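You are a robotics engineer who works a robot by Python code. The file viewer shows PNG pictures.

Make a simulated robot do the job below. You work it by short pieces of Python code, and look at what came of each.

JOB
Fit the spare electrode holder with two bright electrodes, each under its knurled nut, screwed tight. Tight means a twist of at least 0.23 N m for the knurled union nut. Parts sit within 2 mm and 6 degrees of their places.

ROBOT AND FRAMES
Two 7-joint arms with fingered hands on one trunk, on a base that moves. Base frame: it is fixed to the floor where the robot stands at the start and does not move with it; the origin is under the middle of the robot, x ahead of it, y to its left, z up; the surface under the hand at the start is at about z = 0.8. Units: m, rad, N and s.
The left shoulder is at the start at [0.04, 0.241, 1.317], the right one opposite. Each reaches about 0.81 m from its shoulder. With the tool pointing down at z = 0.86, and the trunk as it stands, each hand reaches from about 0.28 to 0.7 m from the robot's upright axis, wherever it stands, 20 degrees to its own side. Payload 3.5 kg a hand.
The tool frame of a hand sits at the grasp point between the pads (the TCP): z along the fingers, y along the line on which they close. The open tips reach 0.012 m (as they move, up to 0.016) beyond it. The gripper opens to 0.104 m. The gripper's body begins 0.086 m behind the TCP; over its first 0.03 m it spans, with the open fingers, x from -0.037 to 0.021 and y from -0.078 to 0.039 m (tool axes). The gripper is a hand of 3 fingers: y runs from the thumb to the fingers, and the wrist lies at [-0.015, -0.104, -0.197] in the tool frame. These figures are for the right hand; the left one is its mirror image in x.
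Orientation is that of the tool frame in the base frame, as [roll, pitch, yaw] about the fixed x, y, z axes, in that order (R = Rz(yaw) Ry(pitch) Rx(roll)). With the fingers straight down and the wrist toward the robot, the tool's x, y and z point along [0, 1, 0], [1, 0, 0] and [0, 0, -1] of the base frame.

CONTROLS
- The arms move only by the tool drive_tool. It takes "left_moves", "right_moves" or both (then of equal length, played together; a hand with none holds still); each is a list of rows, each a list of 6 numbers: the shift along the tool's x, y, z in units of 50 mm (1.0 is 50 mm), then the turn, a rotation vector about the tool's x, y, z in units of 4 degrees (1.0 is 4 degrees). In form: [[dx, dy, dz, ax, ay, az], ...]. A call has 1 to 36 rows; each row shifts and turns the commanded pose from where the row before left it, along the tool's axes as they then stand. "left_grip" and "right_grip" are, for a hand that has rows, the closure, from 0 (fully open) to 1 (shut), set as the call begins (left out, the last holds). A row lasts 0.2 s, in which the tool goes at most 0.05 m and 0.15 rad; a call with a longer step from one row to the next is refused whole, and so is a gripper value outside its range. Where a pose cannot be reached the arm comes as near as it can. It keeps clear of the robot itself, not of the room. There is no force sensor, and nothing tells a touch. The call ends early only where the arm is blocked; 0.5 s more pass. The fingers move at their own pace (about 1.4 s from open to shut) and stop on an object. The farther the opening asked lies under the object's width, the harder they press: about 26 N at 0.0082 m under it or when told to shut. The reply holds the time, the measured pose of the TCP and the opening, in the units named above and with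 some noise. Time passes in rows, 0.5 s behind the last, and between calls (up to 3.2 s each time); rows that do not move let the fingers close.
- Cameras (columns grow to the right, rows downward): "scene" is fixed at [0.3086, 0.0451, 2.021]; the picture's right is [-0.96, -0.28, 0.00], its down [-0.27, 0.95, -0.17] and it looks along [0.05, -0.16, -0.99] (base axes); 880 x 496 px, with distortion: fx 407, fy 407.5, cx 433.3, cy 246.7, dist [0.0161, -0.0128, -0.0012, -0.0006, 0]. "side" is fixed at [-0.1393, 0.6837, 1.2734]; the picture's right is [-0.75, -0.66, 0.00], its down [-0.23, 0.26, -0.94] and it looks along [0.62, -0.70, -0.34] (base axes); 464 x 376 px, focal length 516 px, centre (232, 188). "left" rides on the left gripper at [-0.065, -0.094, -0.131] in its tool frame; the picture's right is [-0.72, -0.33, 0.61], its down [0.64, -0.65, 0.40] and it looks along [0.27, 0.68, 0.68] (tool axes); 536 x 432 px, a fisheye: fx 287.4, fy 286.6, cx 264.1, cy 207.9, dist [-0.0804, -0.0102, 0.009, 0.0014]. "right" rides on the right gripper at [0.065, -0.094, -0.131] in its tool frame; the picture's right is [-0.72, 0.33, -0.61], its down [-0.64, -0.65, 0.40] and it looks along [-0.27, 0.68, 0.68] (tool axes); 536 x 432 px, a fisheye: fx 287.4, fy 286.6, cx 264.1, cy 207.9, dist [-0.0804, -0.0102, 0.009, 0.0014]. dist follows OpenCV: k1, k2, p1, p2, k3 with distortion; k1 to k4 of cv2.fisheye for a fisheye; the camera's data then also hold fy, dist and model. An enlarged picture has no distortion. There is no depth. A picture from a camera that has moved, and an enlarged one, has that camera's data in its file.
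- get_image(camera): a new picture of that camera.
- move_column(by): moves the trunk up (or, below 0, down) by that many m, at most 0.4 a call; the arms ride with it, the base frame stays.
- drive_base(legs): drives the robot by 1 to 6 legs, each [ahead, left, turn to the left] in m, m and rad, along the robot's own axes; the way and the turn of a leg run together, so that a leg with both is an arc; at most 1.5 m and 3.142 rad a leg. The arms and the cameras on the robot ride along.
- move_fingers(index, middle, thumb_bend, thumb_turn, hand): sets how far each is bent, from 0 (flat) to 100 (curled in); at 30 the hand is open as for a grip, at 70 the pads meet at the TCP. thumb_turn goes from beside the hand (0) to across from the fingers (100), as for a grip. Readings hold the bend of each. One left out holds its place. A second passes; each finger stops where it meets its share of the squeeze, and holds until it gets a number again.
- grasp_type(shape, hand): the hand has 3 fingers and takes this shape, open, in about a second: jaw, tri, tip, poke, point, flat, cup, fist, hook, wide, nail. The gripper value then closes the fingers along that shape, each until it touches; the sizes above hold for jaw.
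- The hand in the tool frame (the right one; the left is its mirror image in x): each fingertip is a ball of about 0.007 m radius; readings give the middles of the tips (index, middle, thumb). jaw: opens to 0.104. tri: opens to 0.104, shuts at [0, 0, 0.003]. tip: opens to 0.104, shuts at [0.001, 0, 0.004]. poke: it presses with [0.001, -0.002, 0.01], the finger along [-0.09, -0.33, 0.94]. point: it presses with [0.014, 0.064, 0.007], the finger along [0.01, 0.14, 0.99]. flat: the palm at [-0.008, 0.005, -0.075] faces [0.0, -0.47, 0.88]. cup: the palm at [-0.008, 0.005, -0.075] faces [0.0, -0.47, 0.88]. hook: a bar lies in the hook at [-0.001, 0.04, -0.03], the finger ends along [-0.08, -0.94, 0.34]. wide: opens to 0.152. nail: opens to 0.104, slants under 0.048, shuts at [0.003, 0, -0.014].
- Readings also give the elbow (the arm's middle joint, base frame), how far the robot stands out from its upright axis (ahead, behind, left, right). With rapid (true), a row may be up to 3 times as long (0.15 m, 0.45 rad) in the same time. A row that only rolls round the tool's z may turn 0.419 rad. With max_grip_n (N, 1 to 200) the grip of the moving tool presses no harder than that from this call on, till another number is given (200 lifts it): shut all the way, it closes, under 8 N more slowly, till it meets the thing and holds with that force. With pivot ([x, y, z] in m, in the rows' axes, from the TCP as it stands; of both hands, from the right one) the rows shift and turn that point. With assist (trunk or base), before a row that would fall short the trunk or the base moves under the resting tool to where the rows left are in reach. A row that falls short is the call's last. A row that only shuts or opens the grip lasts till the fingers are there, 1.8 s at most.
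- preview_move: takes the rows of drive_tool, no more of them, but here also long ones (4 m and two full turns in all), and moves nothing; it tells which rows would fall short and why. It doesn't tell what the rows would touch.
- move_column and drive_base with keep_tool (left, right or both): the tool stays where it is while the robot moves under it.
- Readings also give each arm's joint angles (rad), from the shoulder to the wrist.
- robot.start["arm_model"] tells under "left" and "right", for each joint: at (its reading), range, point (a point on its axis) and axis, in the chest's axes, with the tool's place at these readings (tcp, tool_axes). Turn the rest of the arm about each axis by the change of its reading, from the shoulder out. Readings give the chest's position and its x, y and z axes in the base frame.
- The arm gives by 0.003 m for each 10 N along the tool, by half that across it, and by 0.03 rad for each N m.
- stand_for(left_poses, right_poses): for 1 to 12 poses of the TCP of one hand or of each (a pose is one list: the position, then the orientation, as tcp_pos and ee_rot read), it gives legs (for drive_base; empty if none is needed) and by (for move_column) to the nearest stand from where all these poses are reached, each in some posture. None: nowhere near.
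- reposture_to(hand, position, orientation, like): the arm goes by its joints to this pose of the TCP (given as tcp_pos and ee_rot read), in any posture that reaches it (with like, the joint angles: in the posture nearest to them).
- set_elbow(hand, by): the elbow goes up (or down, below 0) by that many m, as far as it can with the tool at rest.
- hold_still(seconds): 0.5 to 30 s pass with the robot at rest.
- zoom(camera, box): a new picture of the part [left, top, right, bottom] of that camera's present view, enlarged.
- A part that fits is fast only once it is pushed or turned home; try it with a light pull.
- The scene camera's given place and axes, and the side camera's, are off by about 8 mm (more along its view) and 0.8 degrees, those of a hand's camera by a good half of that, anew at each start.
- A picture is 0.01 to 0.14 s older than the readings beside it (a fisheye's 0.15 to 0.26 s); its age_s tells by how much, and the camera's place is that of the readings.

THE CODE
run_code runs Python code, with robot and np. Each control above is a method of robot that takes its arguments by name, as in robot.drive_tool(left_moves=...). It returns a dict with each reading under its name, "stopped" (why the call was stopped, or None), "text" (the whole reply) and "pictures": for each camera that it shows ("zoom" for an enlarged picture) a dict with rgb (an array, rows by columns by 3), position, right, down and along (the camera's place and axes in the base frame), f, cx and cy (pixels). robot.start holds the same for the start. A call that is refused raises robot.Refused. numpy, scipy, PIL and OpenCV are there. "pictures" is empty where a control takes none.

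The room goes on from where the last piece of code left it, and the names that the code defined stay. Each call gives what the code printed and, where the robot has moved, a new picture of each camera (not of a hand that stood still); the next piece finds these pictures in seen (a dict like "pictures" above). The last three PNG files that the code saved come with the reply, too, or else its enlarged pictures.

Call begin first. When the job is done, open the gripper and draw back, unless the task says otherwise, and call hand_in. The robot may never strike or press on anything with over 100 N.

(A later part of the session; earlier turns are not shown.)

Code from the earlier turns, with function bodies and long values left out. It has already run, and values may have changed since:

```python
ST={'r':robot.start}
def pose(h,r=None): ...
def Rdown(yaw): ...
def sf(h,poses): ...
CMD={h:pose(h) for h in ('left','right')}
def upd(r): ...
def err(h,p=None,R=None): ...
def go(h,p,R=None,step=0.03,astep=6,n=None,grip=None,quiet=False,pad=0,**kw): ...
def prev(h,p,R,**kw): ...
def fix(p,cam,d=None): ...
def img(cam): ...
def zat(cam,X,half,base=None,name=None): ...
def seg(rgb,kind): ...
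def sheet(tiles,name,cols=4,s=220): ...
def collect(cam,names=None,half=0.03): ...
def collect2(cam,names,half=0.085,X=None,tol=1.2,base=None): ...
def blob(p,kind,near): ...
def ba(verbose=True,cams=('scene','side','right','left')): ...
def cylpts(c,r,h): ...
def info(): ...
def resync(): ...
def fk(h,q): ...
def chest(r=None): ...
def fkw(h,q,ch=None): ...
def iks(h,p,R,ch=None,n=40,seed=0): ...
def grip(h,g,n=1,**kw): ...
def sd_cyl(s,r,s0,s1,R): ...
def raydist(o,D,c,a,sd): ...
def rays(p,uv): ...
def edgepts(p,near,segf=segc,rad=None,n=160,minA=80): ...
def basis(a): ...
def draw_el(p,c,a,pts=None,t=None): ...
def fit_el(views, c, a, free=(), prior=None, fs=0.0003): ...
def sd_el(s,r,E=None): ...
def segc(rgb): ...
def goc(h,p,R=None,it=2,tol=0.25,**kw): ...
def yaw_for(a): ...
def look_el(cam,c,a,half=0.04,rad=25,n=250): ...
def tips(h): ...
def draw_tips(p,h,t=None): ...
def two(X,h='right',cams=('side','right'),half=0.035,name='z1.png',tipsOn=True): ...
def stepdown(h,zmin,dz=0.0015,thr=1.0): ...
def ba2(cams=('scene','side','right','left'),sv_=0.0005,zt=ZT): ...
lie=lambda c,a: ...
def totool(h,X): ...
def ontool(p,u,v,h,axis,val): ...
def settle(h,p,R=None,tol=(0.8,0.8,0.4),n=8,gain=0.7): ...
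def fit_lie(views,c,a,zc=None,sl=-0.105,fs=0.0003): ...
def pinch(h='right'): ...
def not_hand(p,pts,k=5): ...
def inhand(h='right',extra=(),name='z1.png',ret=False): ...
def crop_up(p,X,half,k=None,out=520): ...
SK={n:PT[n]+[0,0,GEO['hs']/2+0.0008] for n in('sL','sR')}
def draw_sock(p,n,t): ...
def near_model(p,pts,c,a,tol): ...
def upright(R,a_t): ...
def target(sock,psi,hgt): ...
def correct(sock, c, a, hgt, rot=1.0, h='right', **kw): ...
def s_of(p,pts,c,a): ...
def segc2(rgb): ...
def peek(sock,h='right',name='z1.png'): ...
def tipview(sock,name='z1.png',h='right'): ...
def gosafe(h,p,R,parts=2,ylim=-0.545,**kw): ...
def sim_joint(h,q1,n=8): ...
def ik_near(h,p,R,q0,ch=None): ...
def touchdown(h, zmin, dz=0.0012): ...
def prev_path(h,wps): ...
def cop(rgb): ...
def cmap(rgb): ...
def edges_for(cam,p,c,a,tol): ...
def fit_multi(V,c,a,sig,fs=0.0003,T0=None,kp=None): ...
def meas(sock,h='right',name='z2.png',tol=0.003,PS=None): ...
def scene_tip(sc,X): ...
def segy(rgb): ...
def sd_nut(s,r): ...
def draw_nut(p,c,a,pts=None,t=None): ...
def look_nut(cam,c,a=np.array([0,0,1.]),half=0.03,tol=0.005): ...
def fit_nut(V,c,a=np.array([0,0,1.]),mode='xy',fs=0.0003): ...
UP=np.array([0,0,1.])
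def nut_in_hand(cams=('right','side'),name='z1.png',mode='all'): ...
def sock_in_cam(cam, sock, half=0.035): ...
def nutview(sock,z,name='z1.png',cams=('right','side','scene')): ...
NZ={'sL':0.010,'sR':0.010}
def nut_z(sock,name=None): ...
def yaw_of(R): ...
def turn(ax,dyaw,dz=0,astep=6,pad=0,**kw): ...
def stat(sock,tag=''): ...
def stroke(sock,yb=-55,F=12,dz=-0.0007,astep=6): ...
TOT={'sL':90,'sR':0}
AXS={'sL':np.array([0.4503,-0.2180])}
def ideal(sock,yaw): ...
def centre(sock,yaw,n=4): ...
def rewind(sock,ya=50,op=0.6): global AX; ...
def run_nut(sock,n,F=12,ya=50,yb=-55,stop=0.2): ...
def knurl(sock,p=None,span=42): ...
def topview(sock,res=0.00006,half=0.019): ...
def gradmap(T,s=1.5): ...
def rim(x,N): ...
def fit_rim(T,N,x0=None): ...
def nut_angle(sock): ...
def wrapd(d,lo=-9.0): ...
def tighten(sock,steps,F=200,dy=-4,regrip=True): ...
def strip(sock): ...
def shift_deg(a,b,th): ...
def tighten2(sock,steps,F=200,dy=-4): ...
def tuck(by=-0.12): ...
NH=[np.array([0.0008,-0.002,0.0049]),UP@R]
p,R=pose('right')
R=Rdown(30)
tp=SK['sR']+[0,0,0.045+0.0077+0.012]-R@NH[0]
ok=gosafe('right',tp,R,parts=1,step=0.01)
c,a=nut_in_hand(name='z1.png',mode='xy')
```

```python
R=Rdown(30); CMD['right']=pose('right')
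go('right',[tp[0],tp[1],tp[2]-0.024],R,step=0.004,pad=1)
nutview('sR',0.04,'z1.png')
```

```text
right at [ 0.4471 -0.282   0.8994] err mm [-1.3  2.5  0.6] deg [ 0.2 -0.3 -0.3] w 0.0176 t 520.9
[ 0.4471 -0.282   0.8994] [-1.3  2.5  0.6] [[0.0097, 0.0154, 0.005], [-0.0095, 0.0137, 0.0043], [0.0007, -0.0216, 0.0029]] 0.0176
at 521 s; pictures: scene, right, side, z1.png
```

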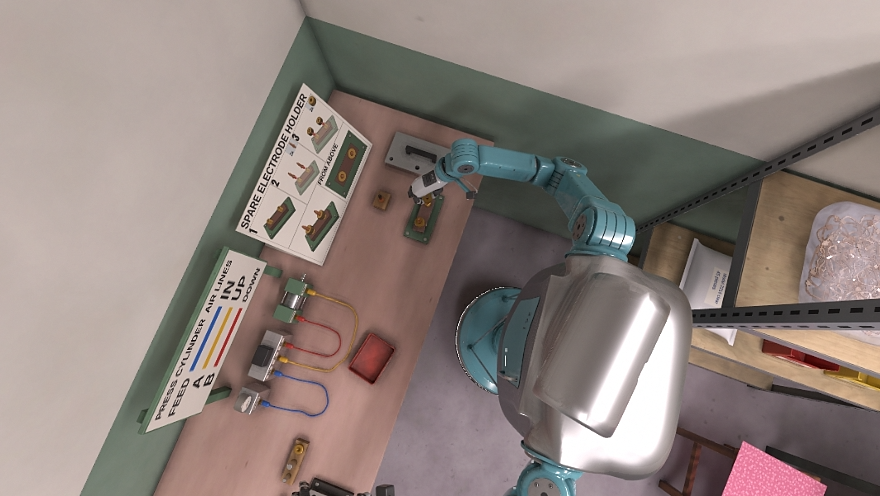

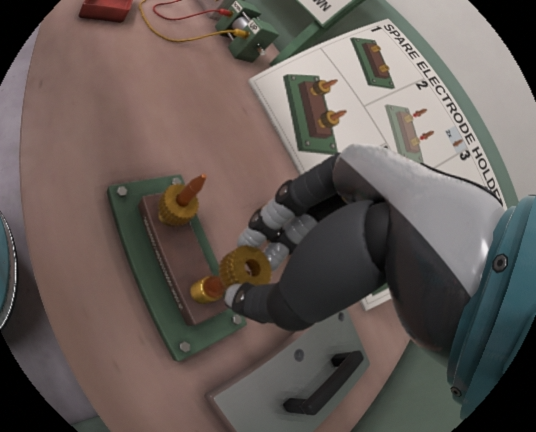

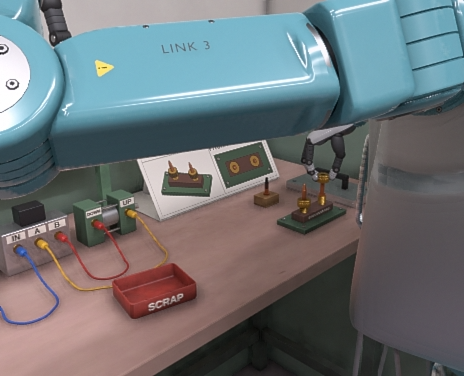

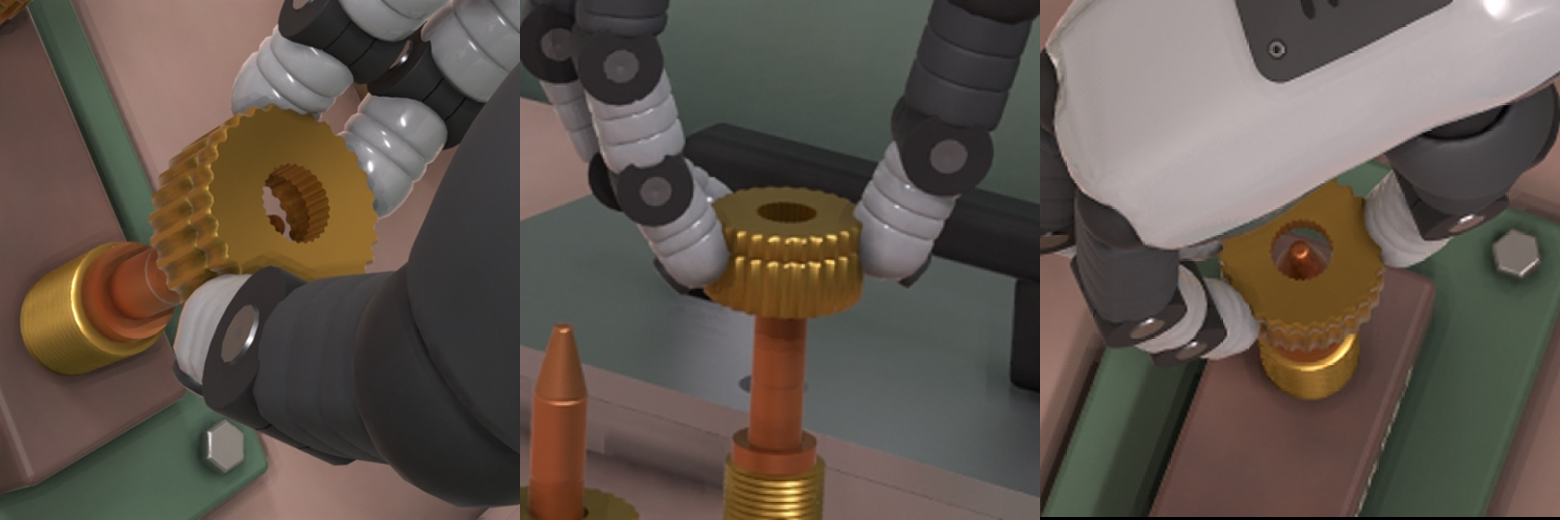

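```python
settle('right',[tp[0],tp[1],0.899],R,tol=(0.7,0.8,0.8),n=5)
nutview('sR',0.04,'z1.png')
go('right',CMD['right'][0]+[0,0,-0.011],R,step=0.003,pad=1)
nutview('sR',0.03,'z2.png')
```

```text
right at [ 0.4481 -0.2852  0.8991] err [-0.3 -0.7  0.1] [ 0.2 -0.3 -0.3] tries 2
[ 0.4481 -0.2852  0.8991] [-1.  1. -0.] [[0.0091, 0.0146, 0.0036], [-0.0095, 0.0137, 0.0043], [0.0007, -0.0216, 0.0029]] 0.0174
right at [ 0.4492 -0.2847  0.8885] err mm [0.1 1.5 0.4] deg [ 0.2 -0.3 -0.3] w 0.0172 t 523.2
[ 0.4492 -0.2847  0.8885] [0.1 1.5 0.4] [[0.0091, 0.0146, 0.0036], [-0.0095, 0.0137, 0.0043], [-0.0007, -0.0209, 0.0032]] 0.0172
at 523 s; pictures: scene, right, side, z1.png, z2.png
```

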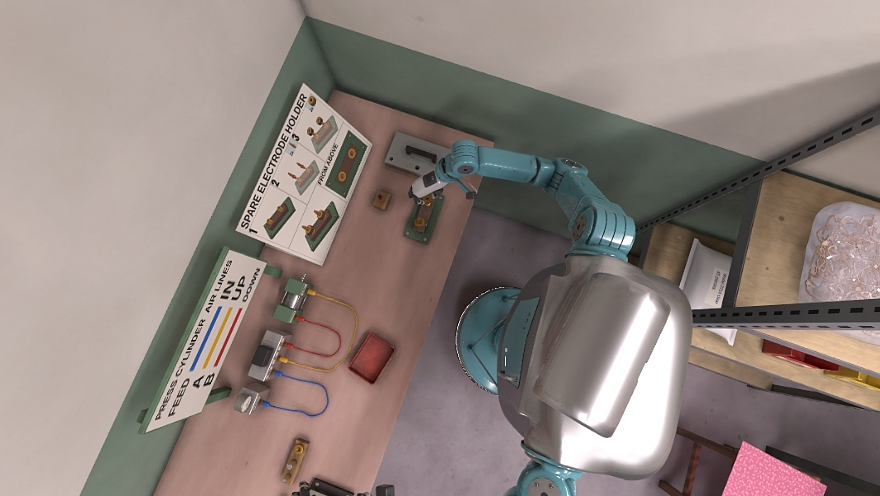

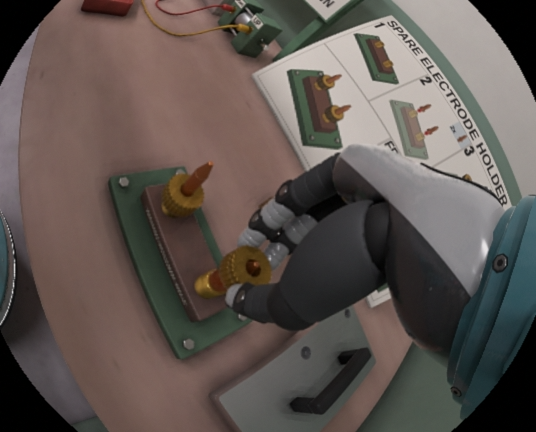

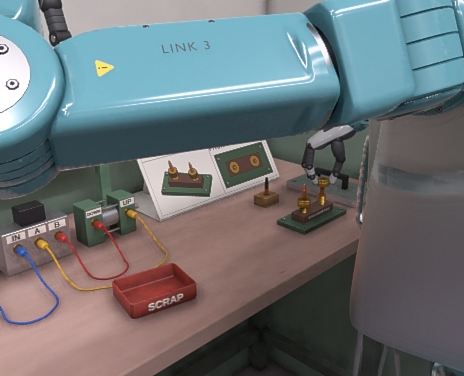

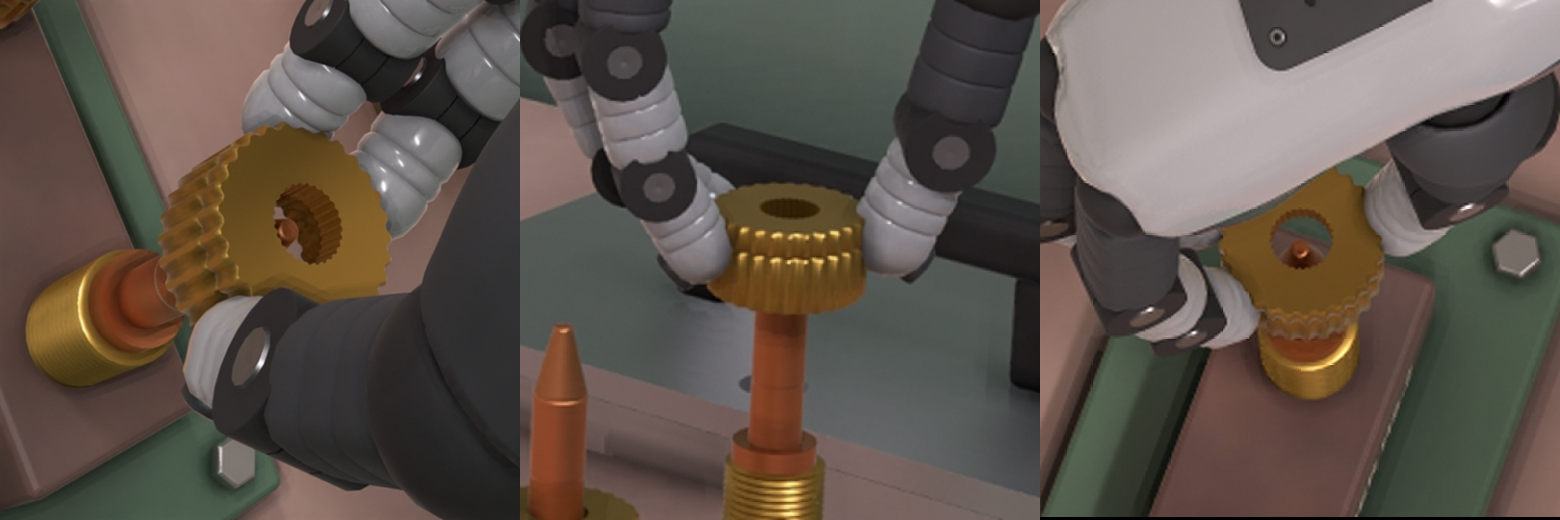

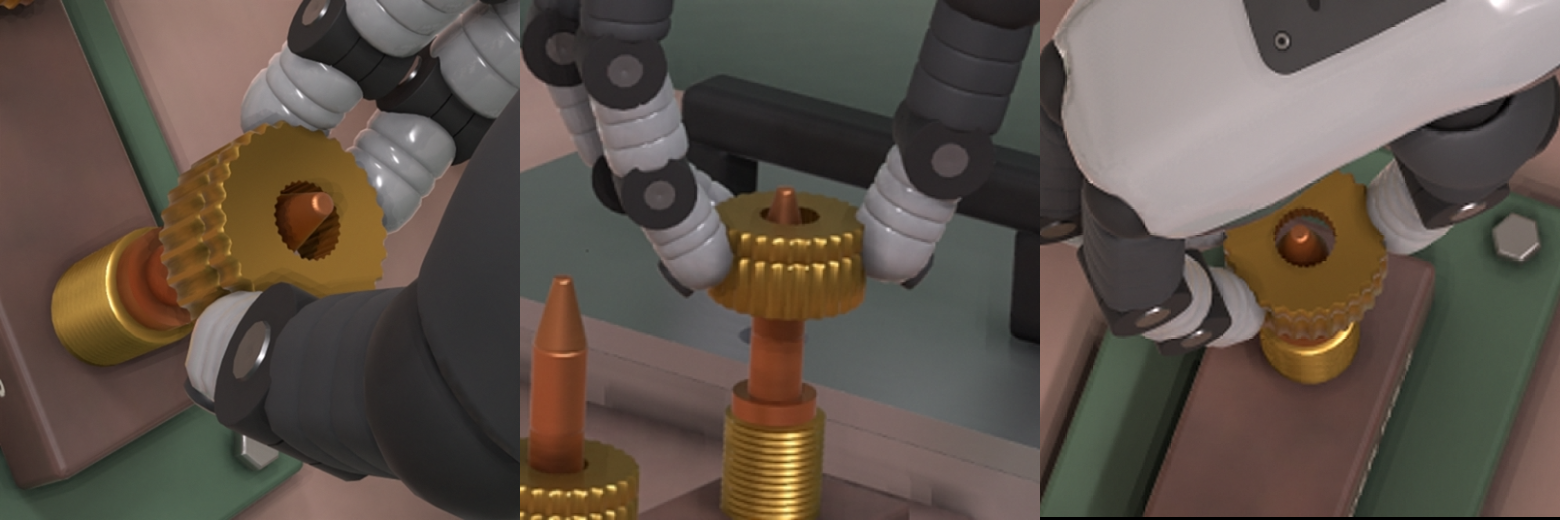

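```python
go('right',CMD['right'][0]+[0.0003,0.0005,-0.010],R,step=0.003,pad=1)
nutview('sR',0.02,'z1.png')
go('right',CMD['right'][0]+[0,0,-0.009],R,step=0.003,pad=1)
nutview('sR',0.012,'z2.png')
NZ['sR']=0.012; print(nut_z('sR','z3.png'))
```

```text
right at [ 0.4486 -0.2852  0.8769] err mm [-0.8  0.5 -1.2] deg [ 0.2 -0.3 -0.3] w 0.0172 t 524.3
[ 0.4486 -0.2852  0.8769] [-0.8  0.5 -1.2] [[0.0091, 0.0146, 0.0036], [-0.0095, 0.0137, 0.0043], [-0.0007, -0.0209, 0.0032]] 0.0172
right at [ 0.4475 -0.2853  0.8695] err mm [-1.9  0.4  0.4] deg [ 0.2 -0.3 -0.3] w 0.0172 t 525.4
[ 0.4475 -0.2853  0.8695] [-1.9  0.4  0.4] [[0.0091, 0.0146, 0.0036], [-0.0095, 0.0137, 0.0043], [-0.0007, -0.0209, 0.0032]] 0.0172
11.66
at 525 s; pictures: scene, right, side, z1.png, z2.png, z3.png
```

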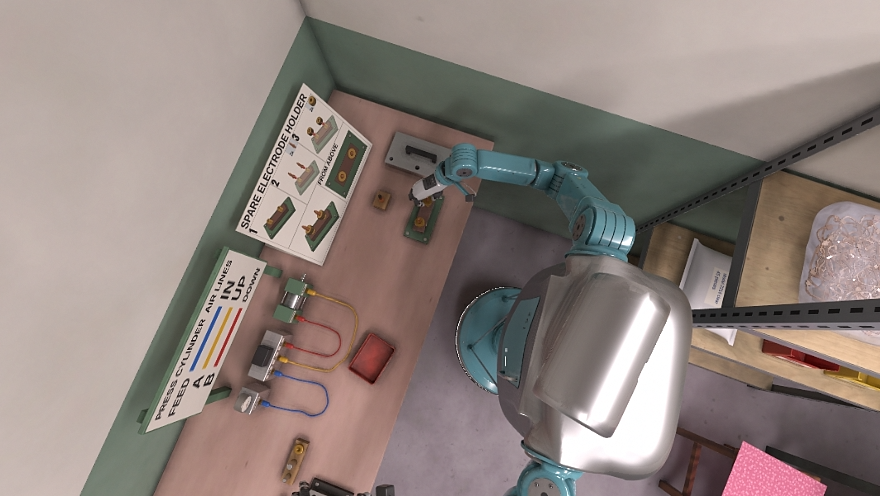

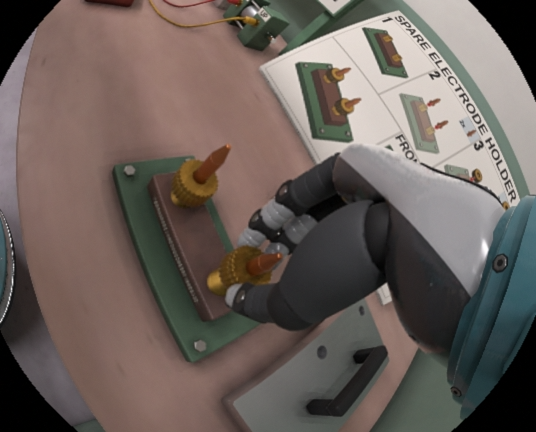

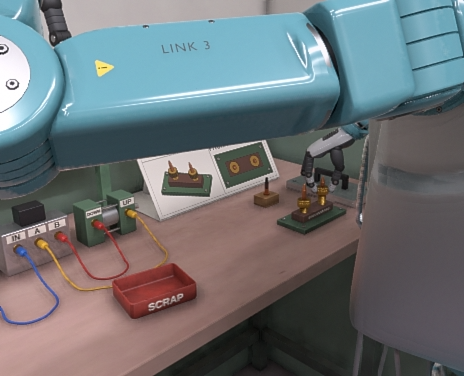

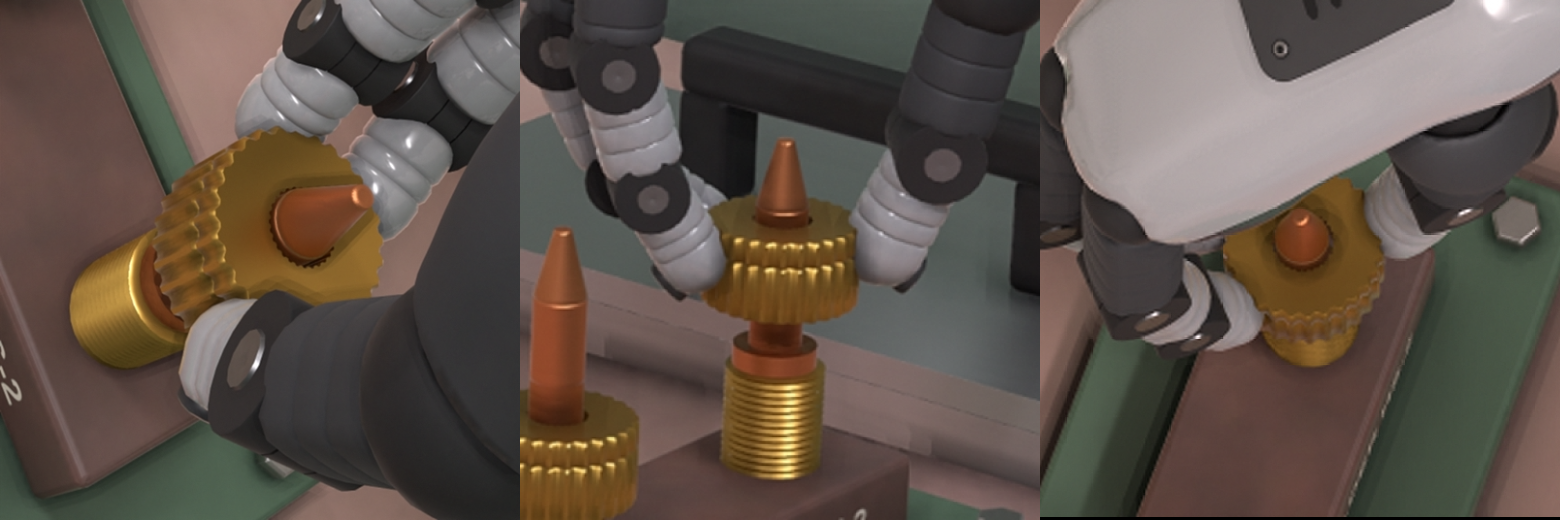

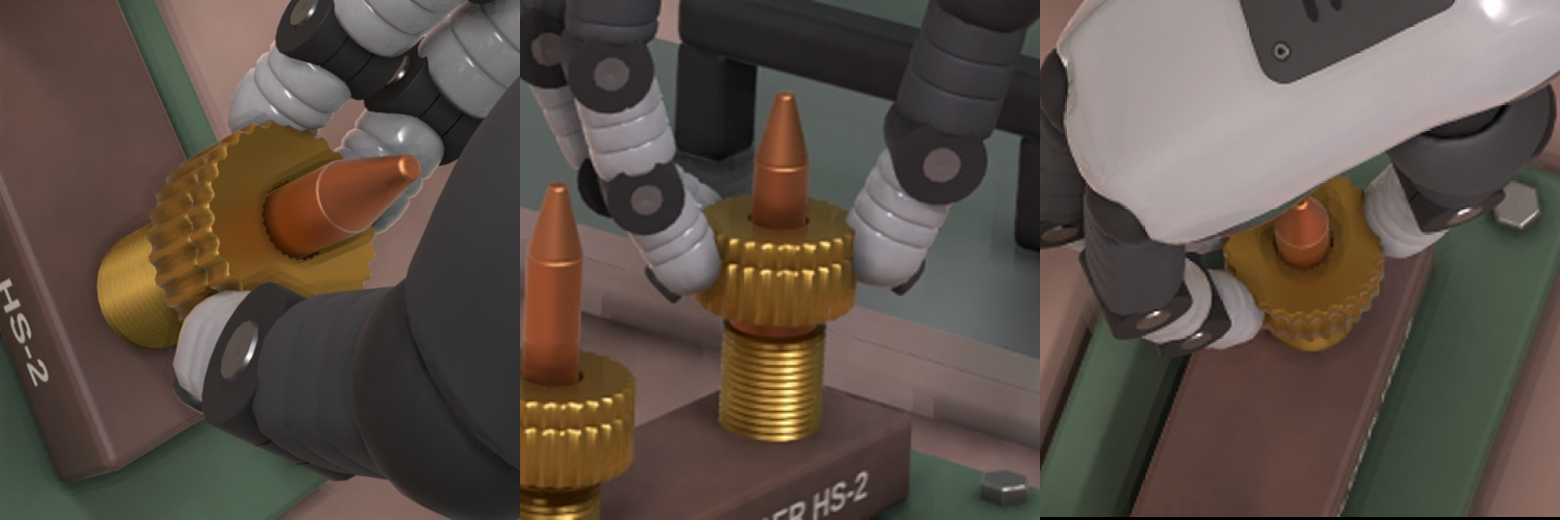

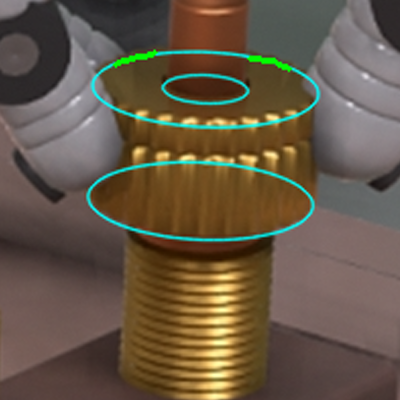

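```python
print(CMD['right'][0])
CMD['right']=(CMD['right'][0],R)
go('right',CMD['right'][0]+[-0.0010,0,-0.002],R,step=0.003,pad=1); stat('sR')
for i in range(3):
    go('right',CMD['right'][0]+[0,0,-0.0015],R,step=0.003,pad=1,quiet=True); stat('sR')
nutview('sR',0.008,'z1.png')
```

```text
[ 0.4494 -0.2857  0.8691]
right at [ 0.4486 -0.2842  0.867 ] err mm [ 0.2  1.5 -0.1] deg [ 0.2 -0.3 -0.3] w 0.0172 t 526.1
 yaw 29.7 tcp [ 0.4486 -0.2842  0.867 ] err [ 0.2  1.5 -0.1] [ 0.2 -0.3 -0.3] nut 10.0 w 0.0172 tips [[9.1, 14.6, 3.6], [-9.5, 13.7, 4.3], [-0.7, -20.9, 3.2]] ext -0.463
 yaw 29.7 tcp [ 0.448  -0.2848  0.8674] err [-0.4  0.9  1.8] [ 0.2 -0.3 -0.3] nut 8.58 w 0.0172 tips [[9.1, 14.6, 3.6], [-9.5, 13.7, 4.3], [-0.7, -20.9, 3.2]] ext -0.463
 yaw 29.7 tcp [ 0.4471 -0.2844  0.864 ] err [-1.3  1.3 -0.1] [ 0.2 -0.3 -0.3] nut 6.27 w 0.0173 tips [[9.1, 14.6, 3.6], [-9.5, 13.7, 4.3], [0.1, -20.4, 3.3]] ext -0.462
 yaw 29.7 tcp [ 0.4471 -0.2844  0.8638] err [-1.3  1.3  1.2] [ 0.2 -0.3 -0.3] nut 6.25 w 0.0173 tips [[9.1, 14.6, 3.6], [-9.5, 13.7, 4.3], [0.1, -20.4, 3.3]] ext -0.462
[ 0.4471 -0.2844  0.8638] [-1.3  1.3  1.2] [[0.0091, 0.0146, 0.0036], [-0.0095, 0.0137, 0.0043], [0.0001, -0.0204, 0.0033]] 0.0173
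at 528 s; pictures: scene, right, side, z1.png
```

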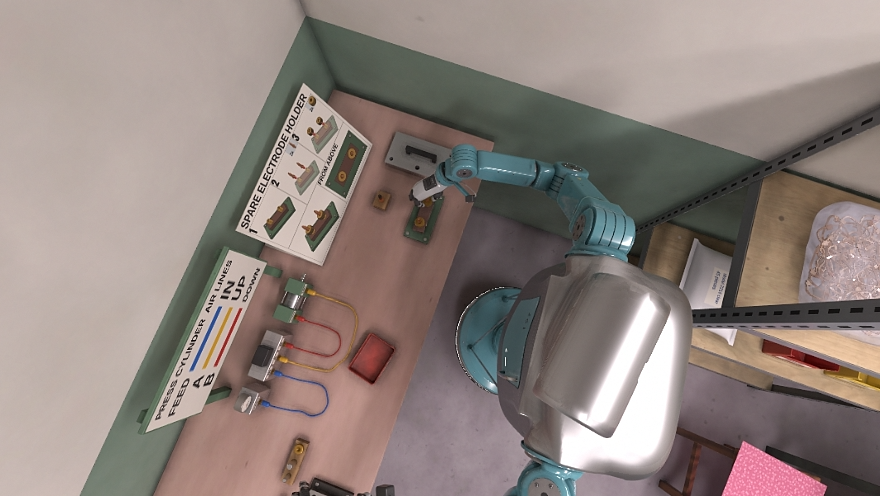

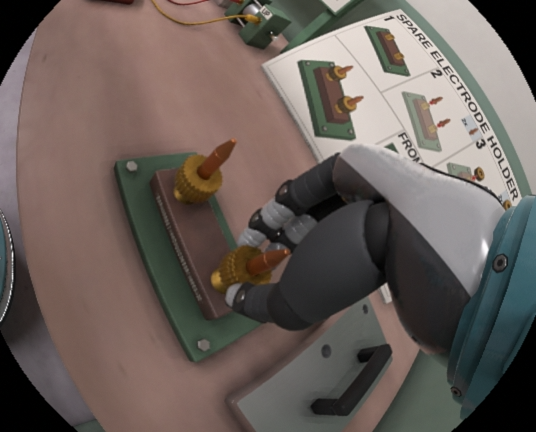

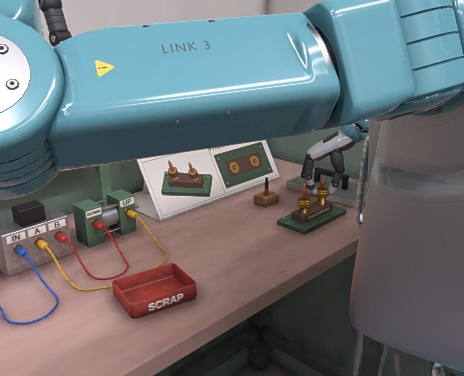

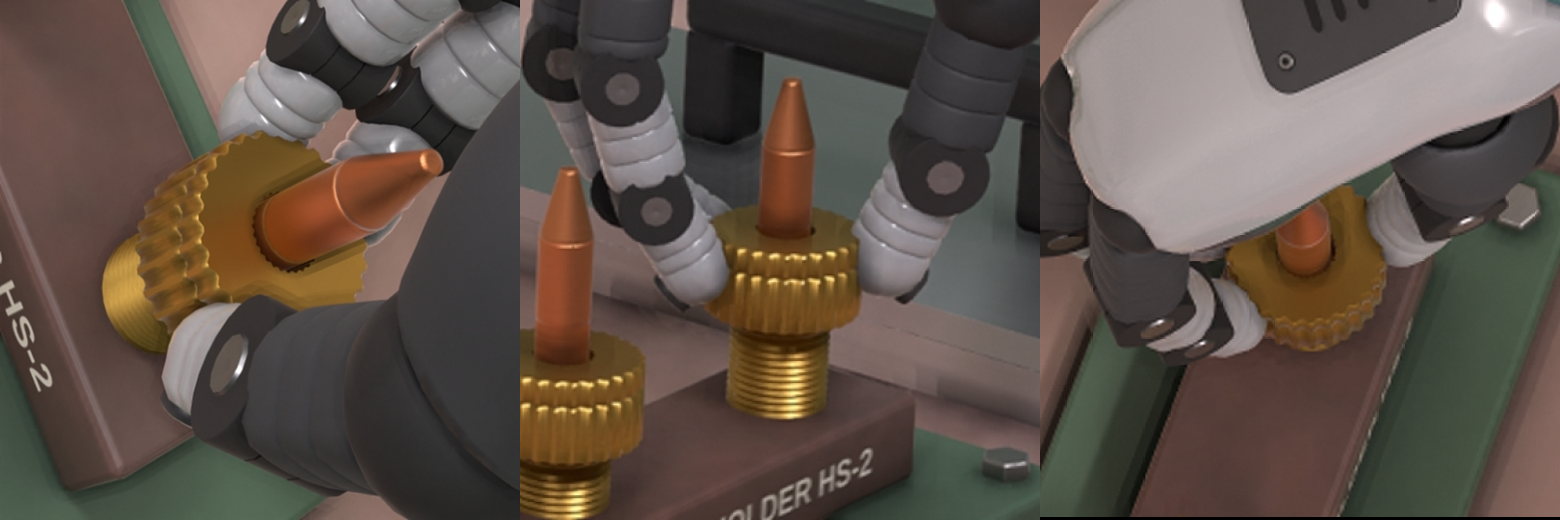

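```python
AXS['sR']=np.array([0.4458,-0.2854]); AX=AXS['sR']; TOT['sR']=0
print(CMD['right'][0])
go('right',[0.4477,-0.2848,CMD['right'][0][2]],R,pad=1,quiet=True); stat('sR')
for i in range(3):
    r=turn(AX,-28,dz=-0.0001,pad=1); TOT['sR']+=28; stat('sR',str(TOT['sR']))
    if r['stopped']: break
nutview('sR',0.008,'z1.png')
```

```text
[ 0.4484 -0.2857  0.8626]
 yaw 29.7 tcp [ 0.4468 -0.2843  0.8639] err [-0.9  0.5  1.3] [ 0.2 -0.3 -0.3] nut 6.29 w 0.0173 tips [[9.1, 14.6, 3.6], [-10.1, 13.6, 3.8], [-0.7, -19.8, 3.0]] ext -0.462
28 yaw 1.7 tcp [ 0.4473 -0.286   0.8639] err [-0.5 -0.2  1.4] [ 0.2 -0.2 -0.3] nut 6.06 w 0.0174 tips [[9.1, 14.6, 3.6], [-10.1, 13.6, 3.8], [-0.7, -19.8, 3.0]] ext -0.421
56 yaw -25.9 tcp [ 0.446  -0.2877  0.8633] err [-1.4 -1.1  0.9] [-0.  -0.2  0.1] nut 5.84 w 0.0154 tips [[10.0, 14.6, 4.9], [-10.1, 13.6, 3.8], [0.7, -20.2, 3.3]] ext -0.361
84 yaw -54.0 tcp [ 0.4458 -0.2863  0.8634] err [-0.8  0.9  1.1] [-0.1  0.1  0. ] nut 4.35 w 0.0148 tips [[8.9, 15.5, 5.2], [-10.1, 13.6, 3.8], [0.7, -20.2, 3.3]] ext -0.338
[ 0.4458 -0.2863  0.8634] [-0.8  0.9  1.1] [[0.0089, 0.0155, 0.0052], [-0.0101, 0.0136, 0.0038], [0.0007, -0.0202, 0.0033]] 0.0148
at 532 s; pictures: scene, right, side, z1.png
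```

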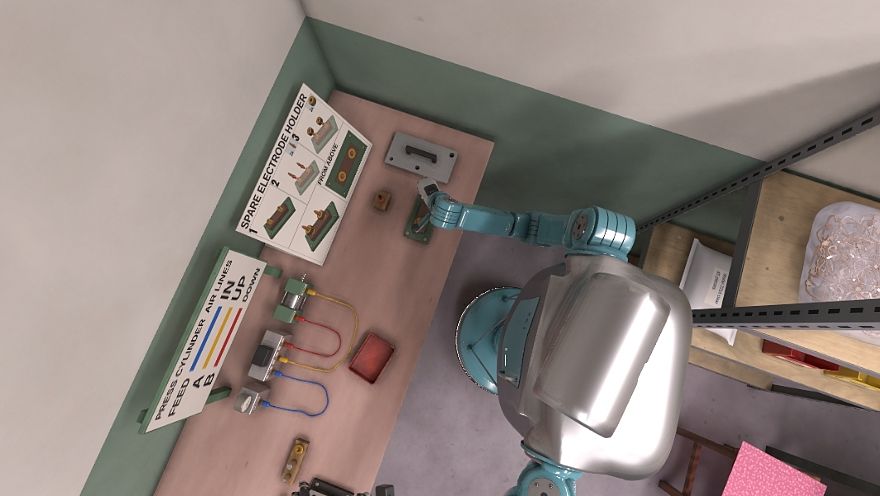

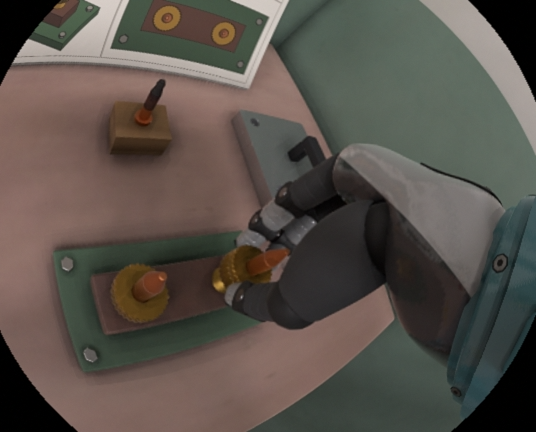

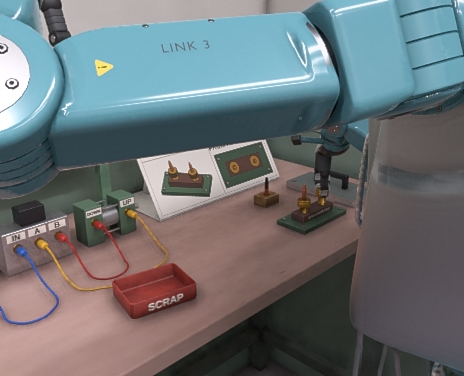

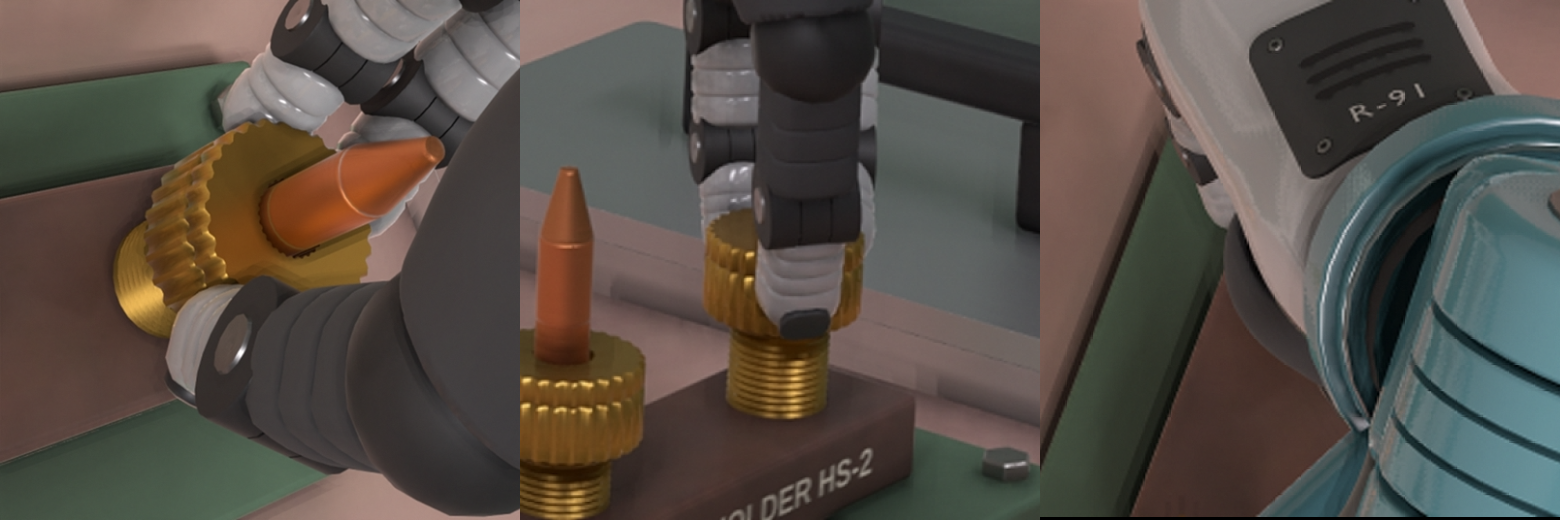

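```python
NZ['sR']=0.0059; Z0=0.8567
print(rewind('sR',45), ST['cerr']); stat('sR')
run_nut('sR',2,F=12,ya=45,yb=-55,stop=0.25)
```

```text
5.93 [ 0.8 -0.1 -0.6]
 yaw 44.8 tcp [ 0.448  -0.2841  0.8623] err [0. 0. 0.] [0. 0. 0.] nut 5.95 w 0.042 tips [[8.7, 28.3, 3.9], [-8.6, 28.3, 4.8], [0.0, -28.7, 3.7]] ext -0.492
  grip w 0.0218 -> 0.0209 tips [[8.9, 15.2, 2.9], [-9.1, 14.5, 3.9], [0.8, -23.3, 2.8]] -> [[9.4, 14.0, 4.9], [-9.1, 14.5, 3.9], [-0.2, -20.5, 3.5]] err [-2.   1.1  2. ] [ 0.1 -0.2 -0.2]
  end off ideal [-2.2  0.3  0.7]
turned 184 nut 5.5 d -0.45 centre err [ 0.3 -0.4  0.2] ext -0.495 t 548.1
  grip w 0.021 -> 0.0205 tips [[9.5, 14.8, 3.9], [-8.3, 15.3, 3.8], [0.1, -21.8, 2.6]] -> [[9.5, 14.8, 3.9], [-8.0, 13.9, 2.9], [-0.4, -19.5, 3.0]] err [-1.1  0.8  0.3] [ 0.  -0.1  0. ]
  end off ideal [-1.5  0.6 -0.2]
turned 284 nut 5.09 d -0.41 centre err [ 0.4 -0.6 -0.2] ext -0.498 t 557.9
at 558 s; pictures: scene, right, side, z1.png
```

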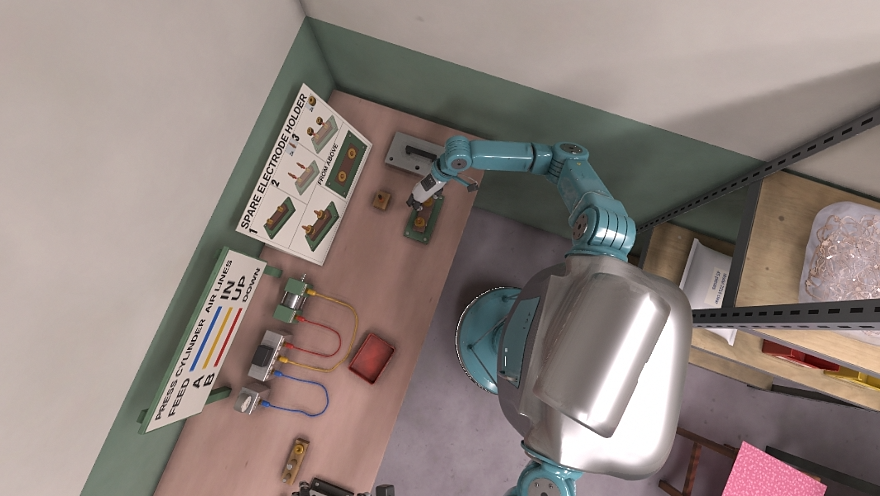

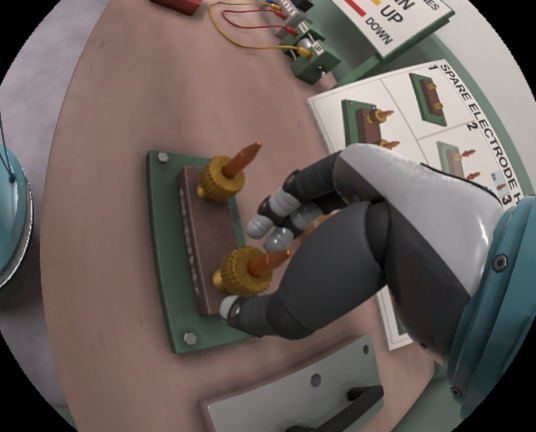

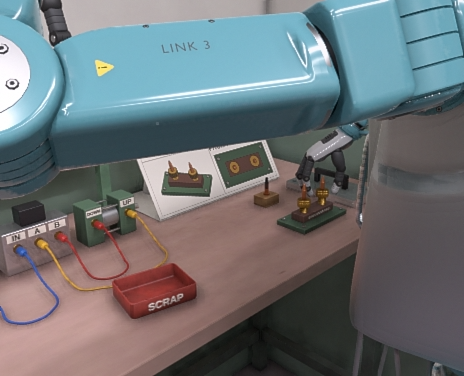

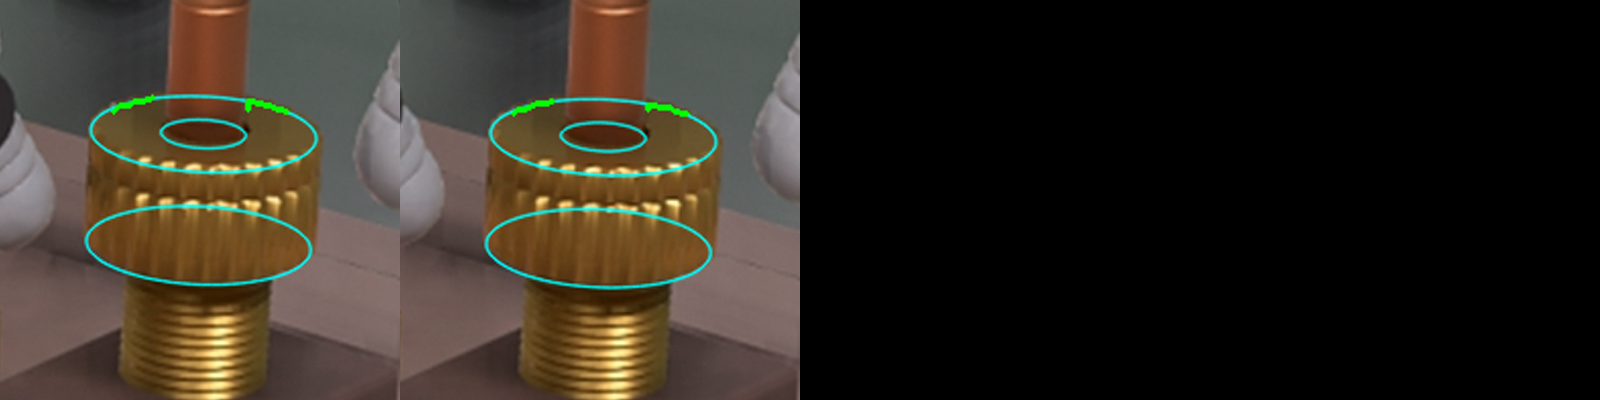

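```python
run_nut('sR',5,F=12,ya=45,yb=-55,stop=0.25)
```

```text
grip w 0.0206 -> 0.0184 tips [[9.0, 16.3, 3.9], [-9.2, 14.9, 4.5], [0.7, -20.0, 2.8]] -> [[9.3, 15.4, 4.2], [-9.5, 14.5, 4.2], [0.7, -20.0, 2.8]] err [-0.4  1.   0.6] [ 0.2 -0.2  0.1]
  end off ideal [-1.   0.7 -0.3]
turned 384 nut 4.62 d -0.47 centre err [-0.3  0.1  0.4] ext -0.504 t 570.1
  grip w 0.0211 -> 0.0185 tips [[8.7, 16.9, 5.5], [-9.6, 16.3, 1.7], [-0.1, -20.2, 2.6]] -> [[8.9, 16.1, 3.8], [-8.4, 14.3, 2.4], [-0.1, -20.2, 2.6]] err [-1.4 -0.4  0.7] [ 0.3 -0.2 -0.2]
  end off ideal [-1.2 -0.1  0.4]
turned 484 nut 4.27 d -0.35 centre err [ 0.5 -0.4  0. ] ext -0.507 t 580.7
  grip w 0.0224 -> 0.0222 tips [[8.6, 14.8, 4.1], [-8.3, 16.8, 2.8], [0.7, -20.7, 2.8]] -> [[9.0, 16.1, 4.7], [-8.5, 14.7, 3.1], [0.4, -20.3, 2.5]] err [0.3 1.7 0.2] [ 0.1 -0.   0.2]
  end off ideal [-0.2  1.3 -0.5]
turned 584 nut 3.86 d -0.41 centre err [-0.7 -0.8  0.3] ext -0.512 t 590.3
  grip w 0.021 -> 0.0198 tips [[9.3, 15.4, 4.5], [-9.0, 16.5, 3.1], [0.5, -20.9, 2.9]] -> [[7.0, 13.9, 3.5], [-9.2, 16.7, 4.0], [0.4, -20.6, 2.2]] err [0.5 0.4 0.4] [ 0.1  0.5 -0.1]
  end off ideal [-0.1  1.2  0. ]
turned 684 nut 3.47 d -0.39 centre err [0.3 0.1 0.2] ext -0.514 t 600.0
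  grip w 0.0197 -> 0.0208 tips [[9.8, 13.6, 3.3], [-8.7, 14.7, 3.5], [0.2, -20.1, 3.0]] -> [[9.8, 13.6, 3.3], [-8.7, 14.7, 3.5], [0.2, -21.5, 2.2]] err [0.6 0.6 0.3] [-0.1  0.3 -0.1]
  end off ideal [ 0.7  0.3 -0.2]
turned 784 nut 3.11 d -0.36 centre err [0.8 0.7 0.5] ext -0.518 t 609.7
at 610 s; pictures: scene, side, z1.png
```

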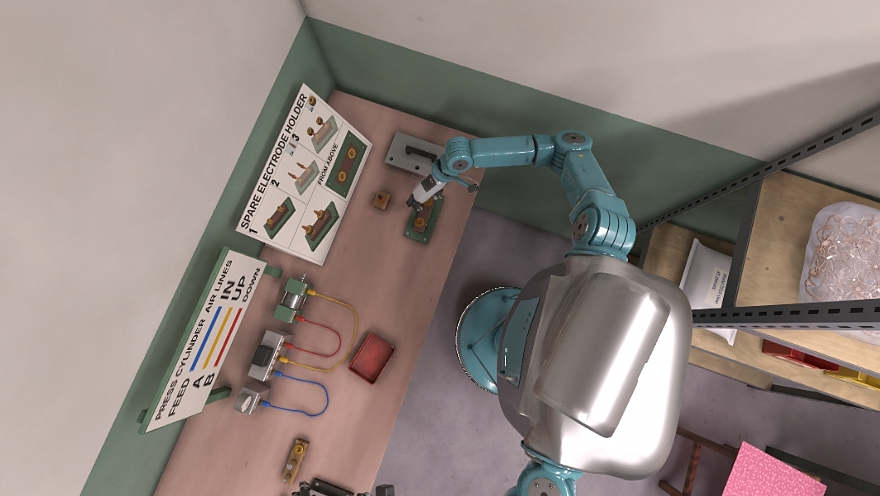

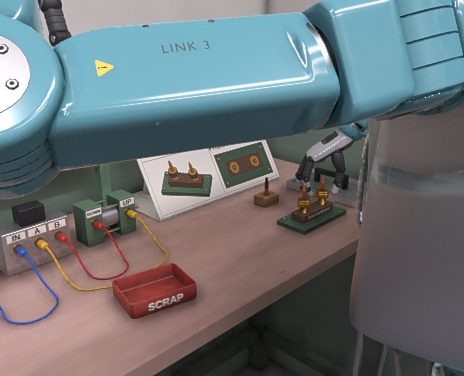

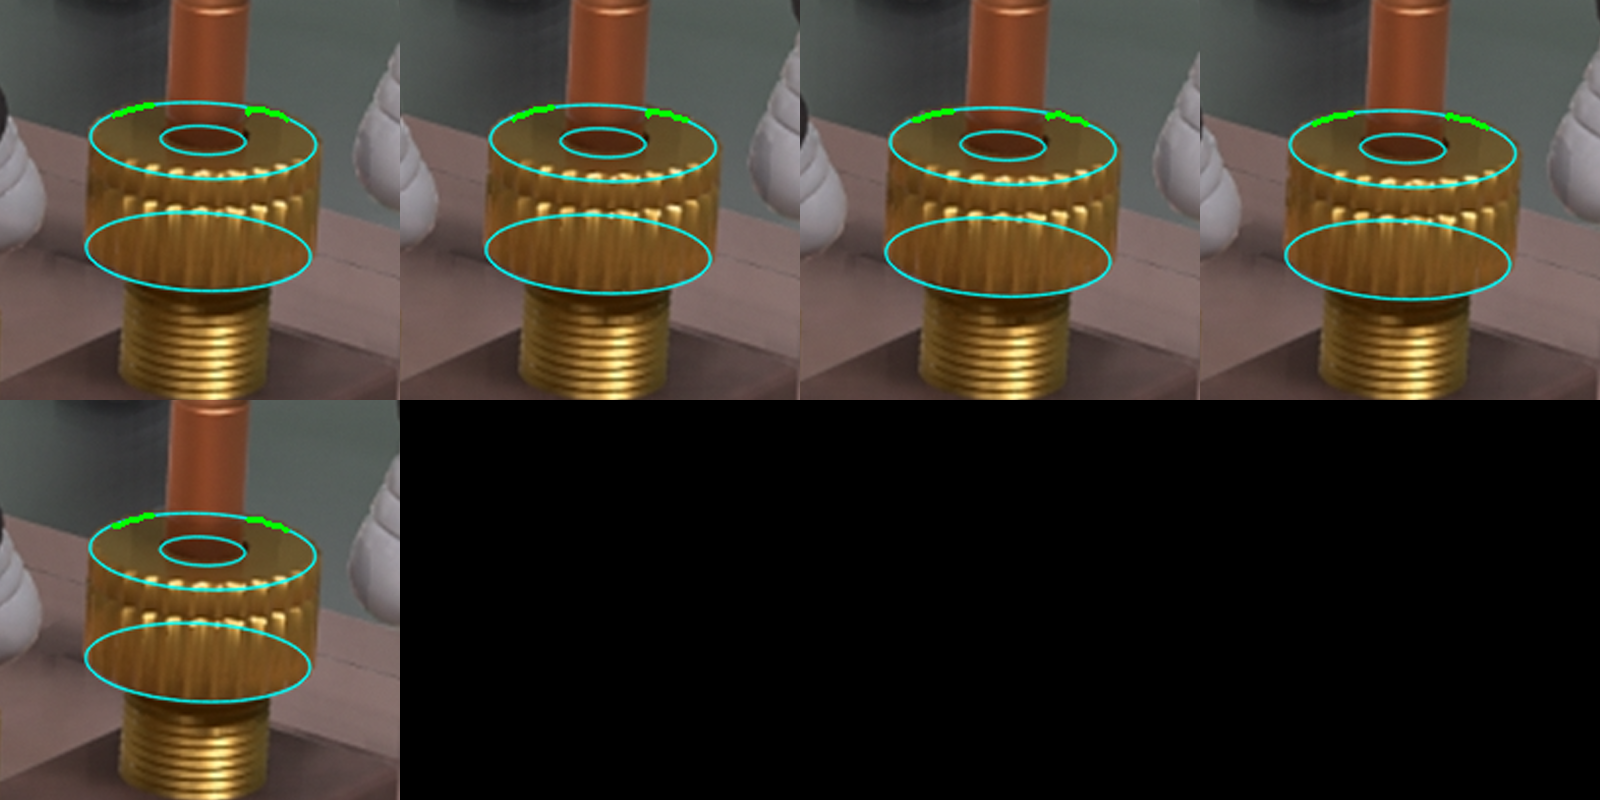

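```python
print(ST['r']['right_elbow']); tuck(-0.05); CMD['right']=pose('right'); print(centre('sR',45)); stat('sR')
run_nut('sR',4,F=12,ya=45,yb=-55,stop=0.25)
```

```text
[0.1121, -0.4447, 1.0606]
elbow [0.109, -0.4043, 1.0191] ext -0.474 [0.243, 0.728, -0.093, 1.766, 1.112, -1.251, -0.597]
[0.5 0.3 0.4]
 yaw 44.8 tcp [ 0.4477 -0.2837  0.8605] err [0. 0. 0.] [0. 0. 0.] nut 3.09 w 0.0411 tips [[9.5, 28.1, 4.6], [-8.7, 28.1, 3.8], [-0.5, -29.2, 3.0]] ext -0.474
  grip w 0.0199 -> 0.02 tips [[8.6, 15.3, 3.7], [-8.5, 15.7, 3.6], [-0.5, -20.9, 3.2]] -> [[9.4, 14.5, 3.1], [-9.3, 14.6, 4.1], [-0.4, -21.8, 2.6]] err [0.9 0.6 0.9] [-0.1 -0.1  0.2]
  end off ideal [1.2 0.  0.6]
turned 884 nut 2.69 d -0.4 centre err [-0.1  0.1  0.3] ext -0.489 t 621.4
  grip w 0.0182 -> 0.0162 tips [[8.4, 14.9, 5.8], [-8.5, 14.6, 4.7], [-0.1, -22.5, 3.5]] -> [[8.0, 14.9, 5.2], [-8.9, 13.4, 4.6], [-1.0, -22.3, 2.4]] err [-1.4 -1.3  1. ] [-0.3 -0.3  0.1]
  end off ideal [-1.2 -1.2  0.6]
turned 984 nut 2.29 d -0.4 centre err [ 0.2  0.2 -0.9] ext -0.489 t 633.4
  grip w 0.0186 -> 0.018 tips [[9.3, 17.2, 4.0], [-7.8, 16.9, 3.7], [0.2, -19.0, 2.6]] -> [[7.6, 15.9, 3.6], [-9.1, 14.5, 2.8], [-1.3, -18.8, 2.7]] err [-1.2  1.4  0.4] [0.4 0.1 0.7]
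  end off ideal [-1.   1.2 -1.2]
turned 1084 nut 1.83 d -0.46 centre err [-0.1  0.6 -0.3] ext -0.495 t 645.3
  grip w 0.0226 -> 0.0179 tips [[9.1, 16.6, 3.6], [-9.2, 16.1, 3.0], [0.1, -20.4, 2.2]] -> [[8.8, 14.9, 3.6], [-7.9, 14.2, 3.6], [-1.0, -19.7, 3.3]] err [-1.3  1.5  1.2] [-0.7 -0.  -0.3]
  end off ideal [-0.7  1.5  0.2]
turned 1184 nut 1.47 d -0.36 centre err [ 0.5 -0.4 -0.7] ext -0.494 t 656.5
at 657 s; pictures: scene, right, side, z1.png
```

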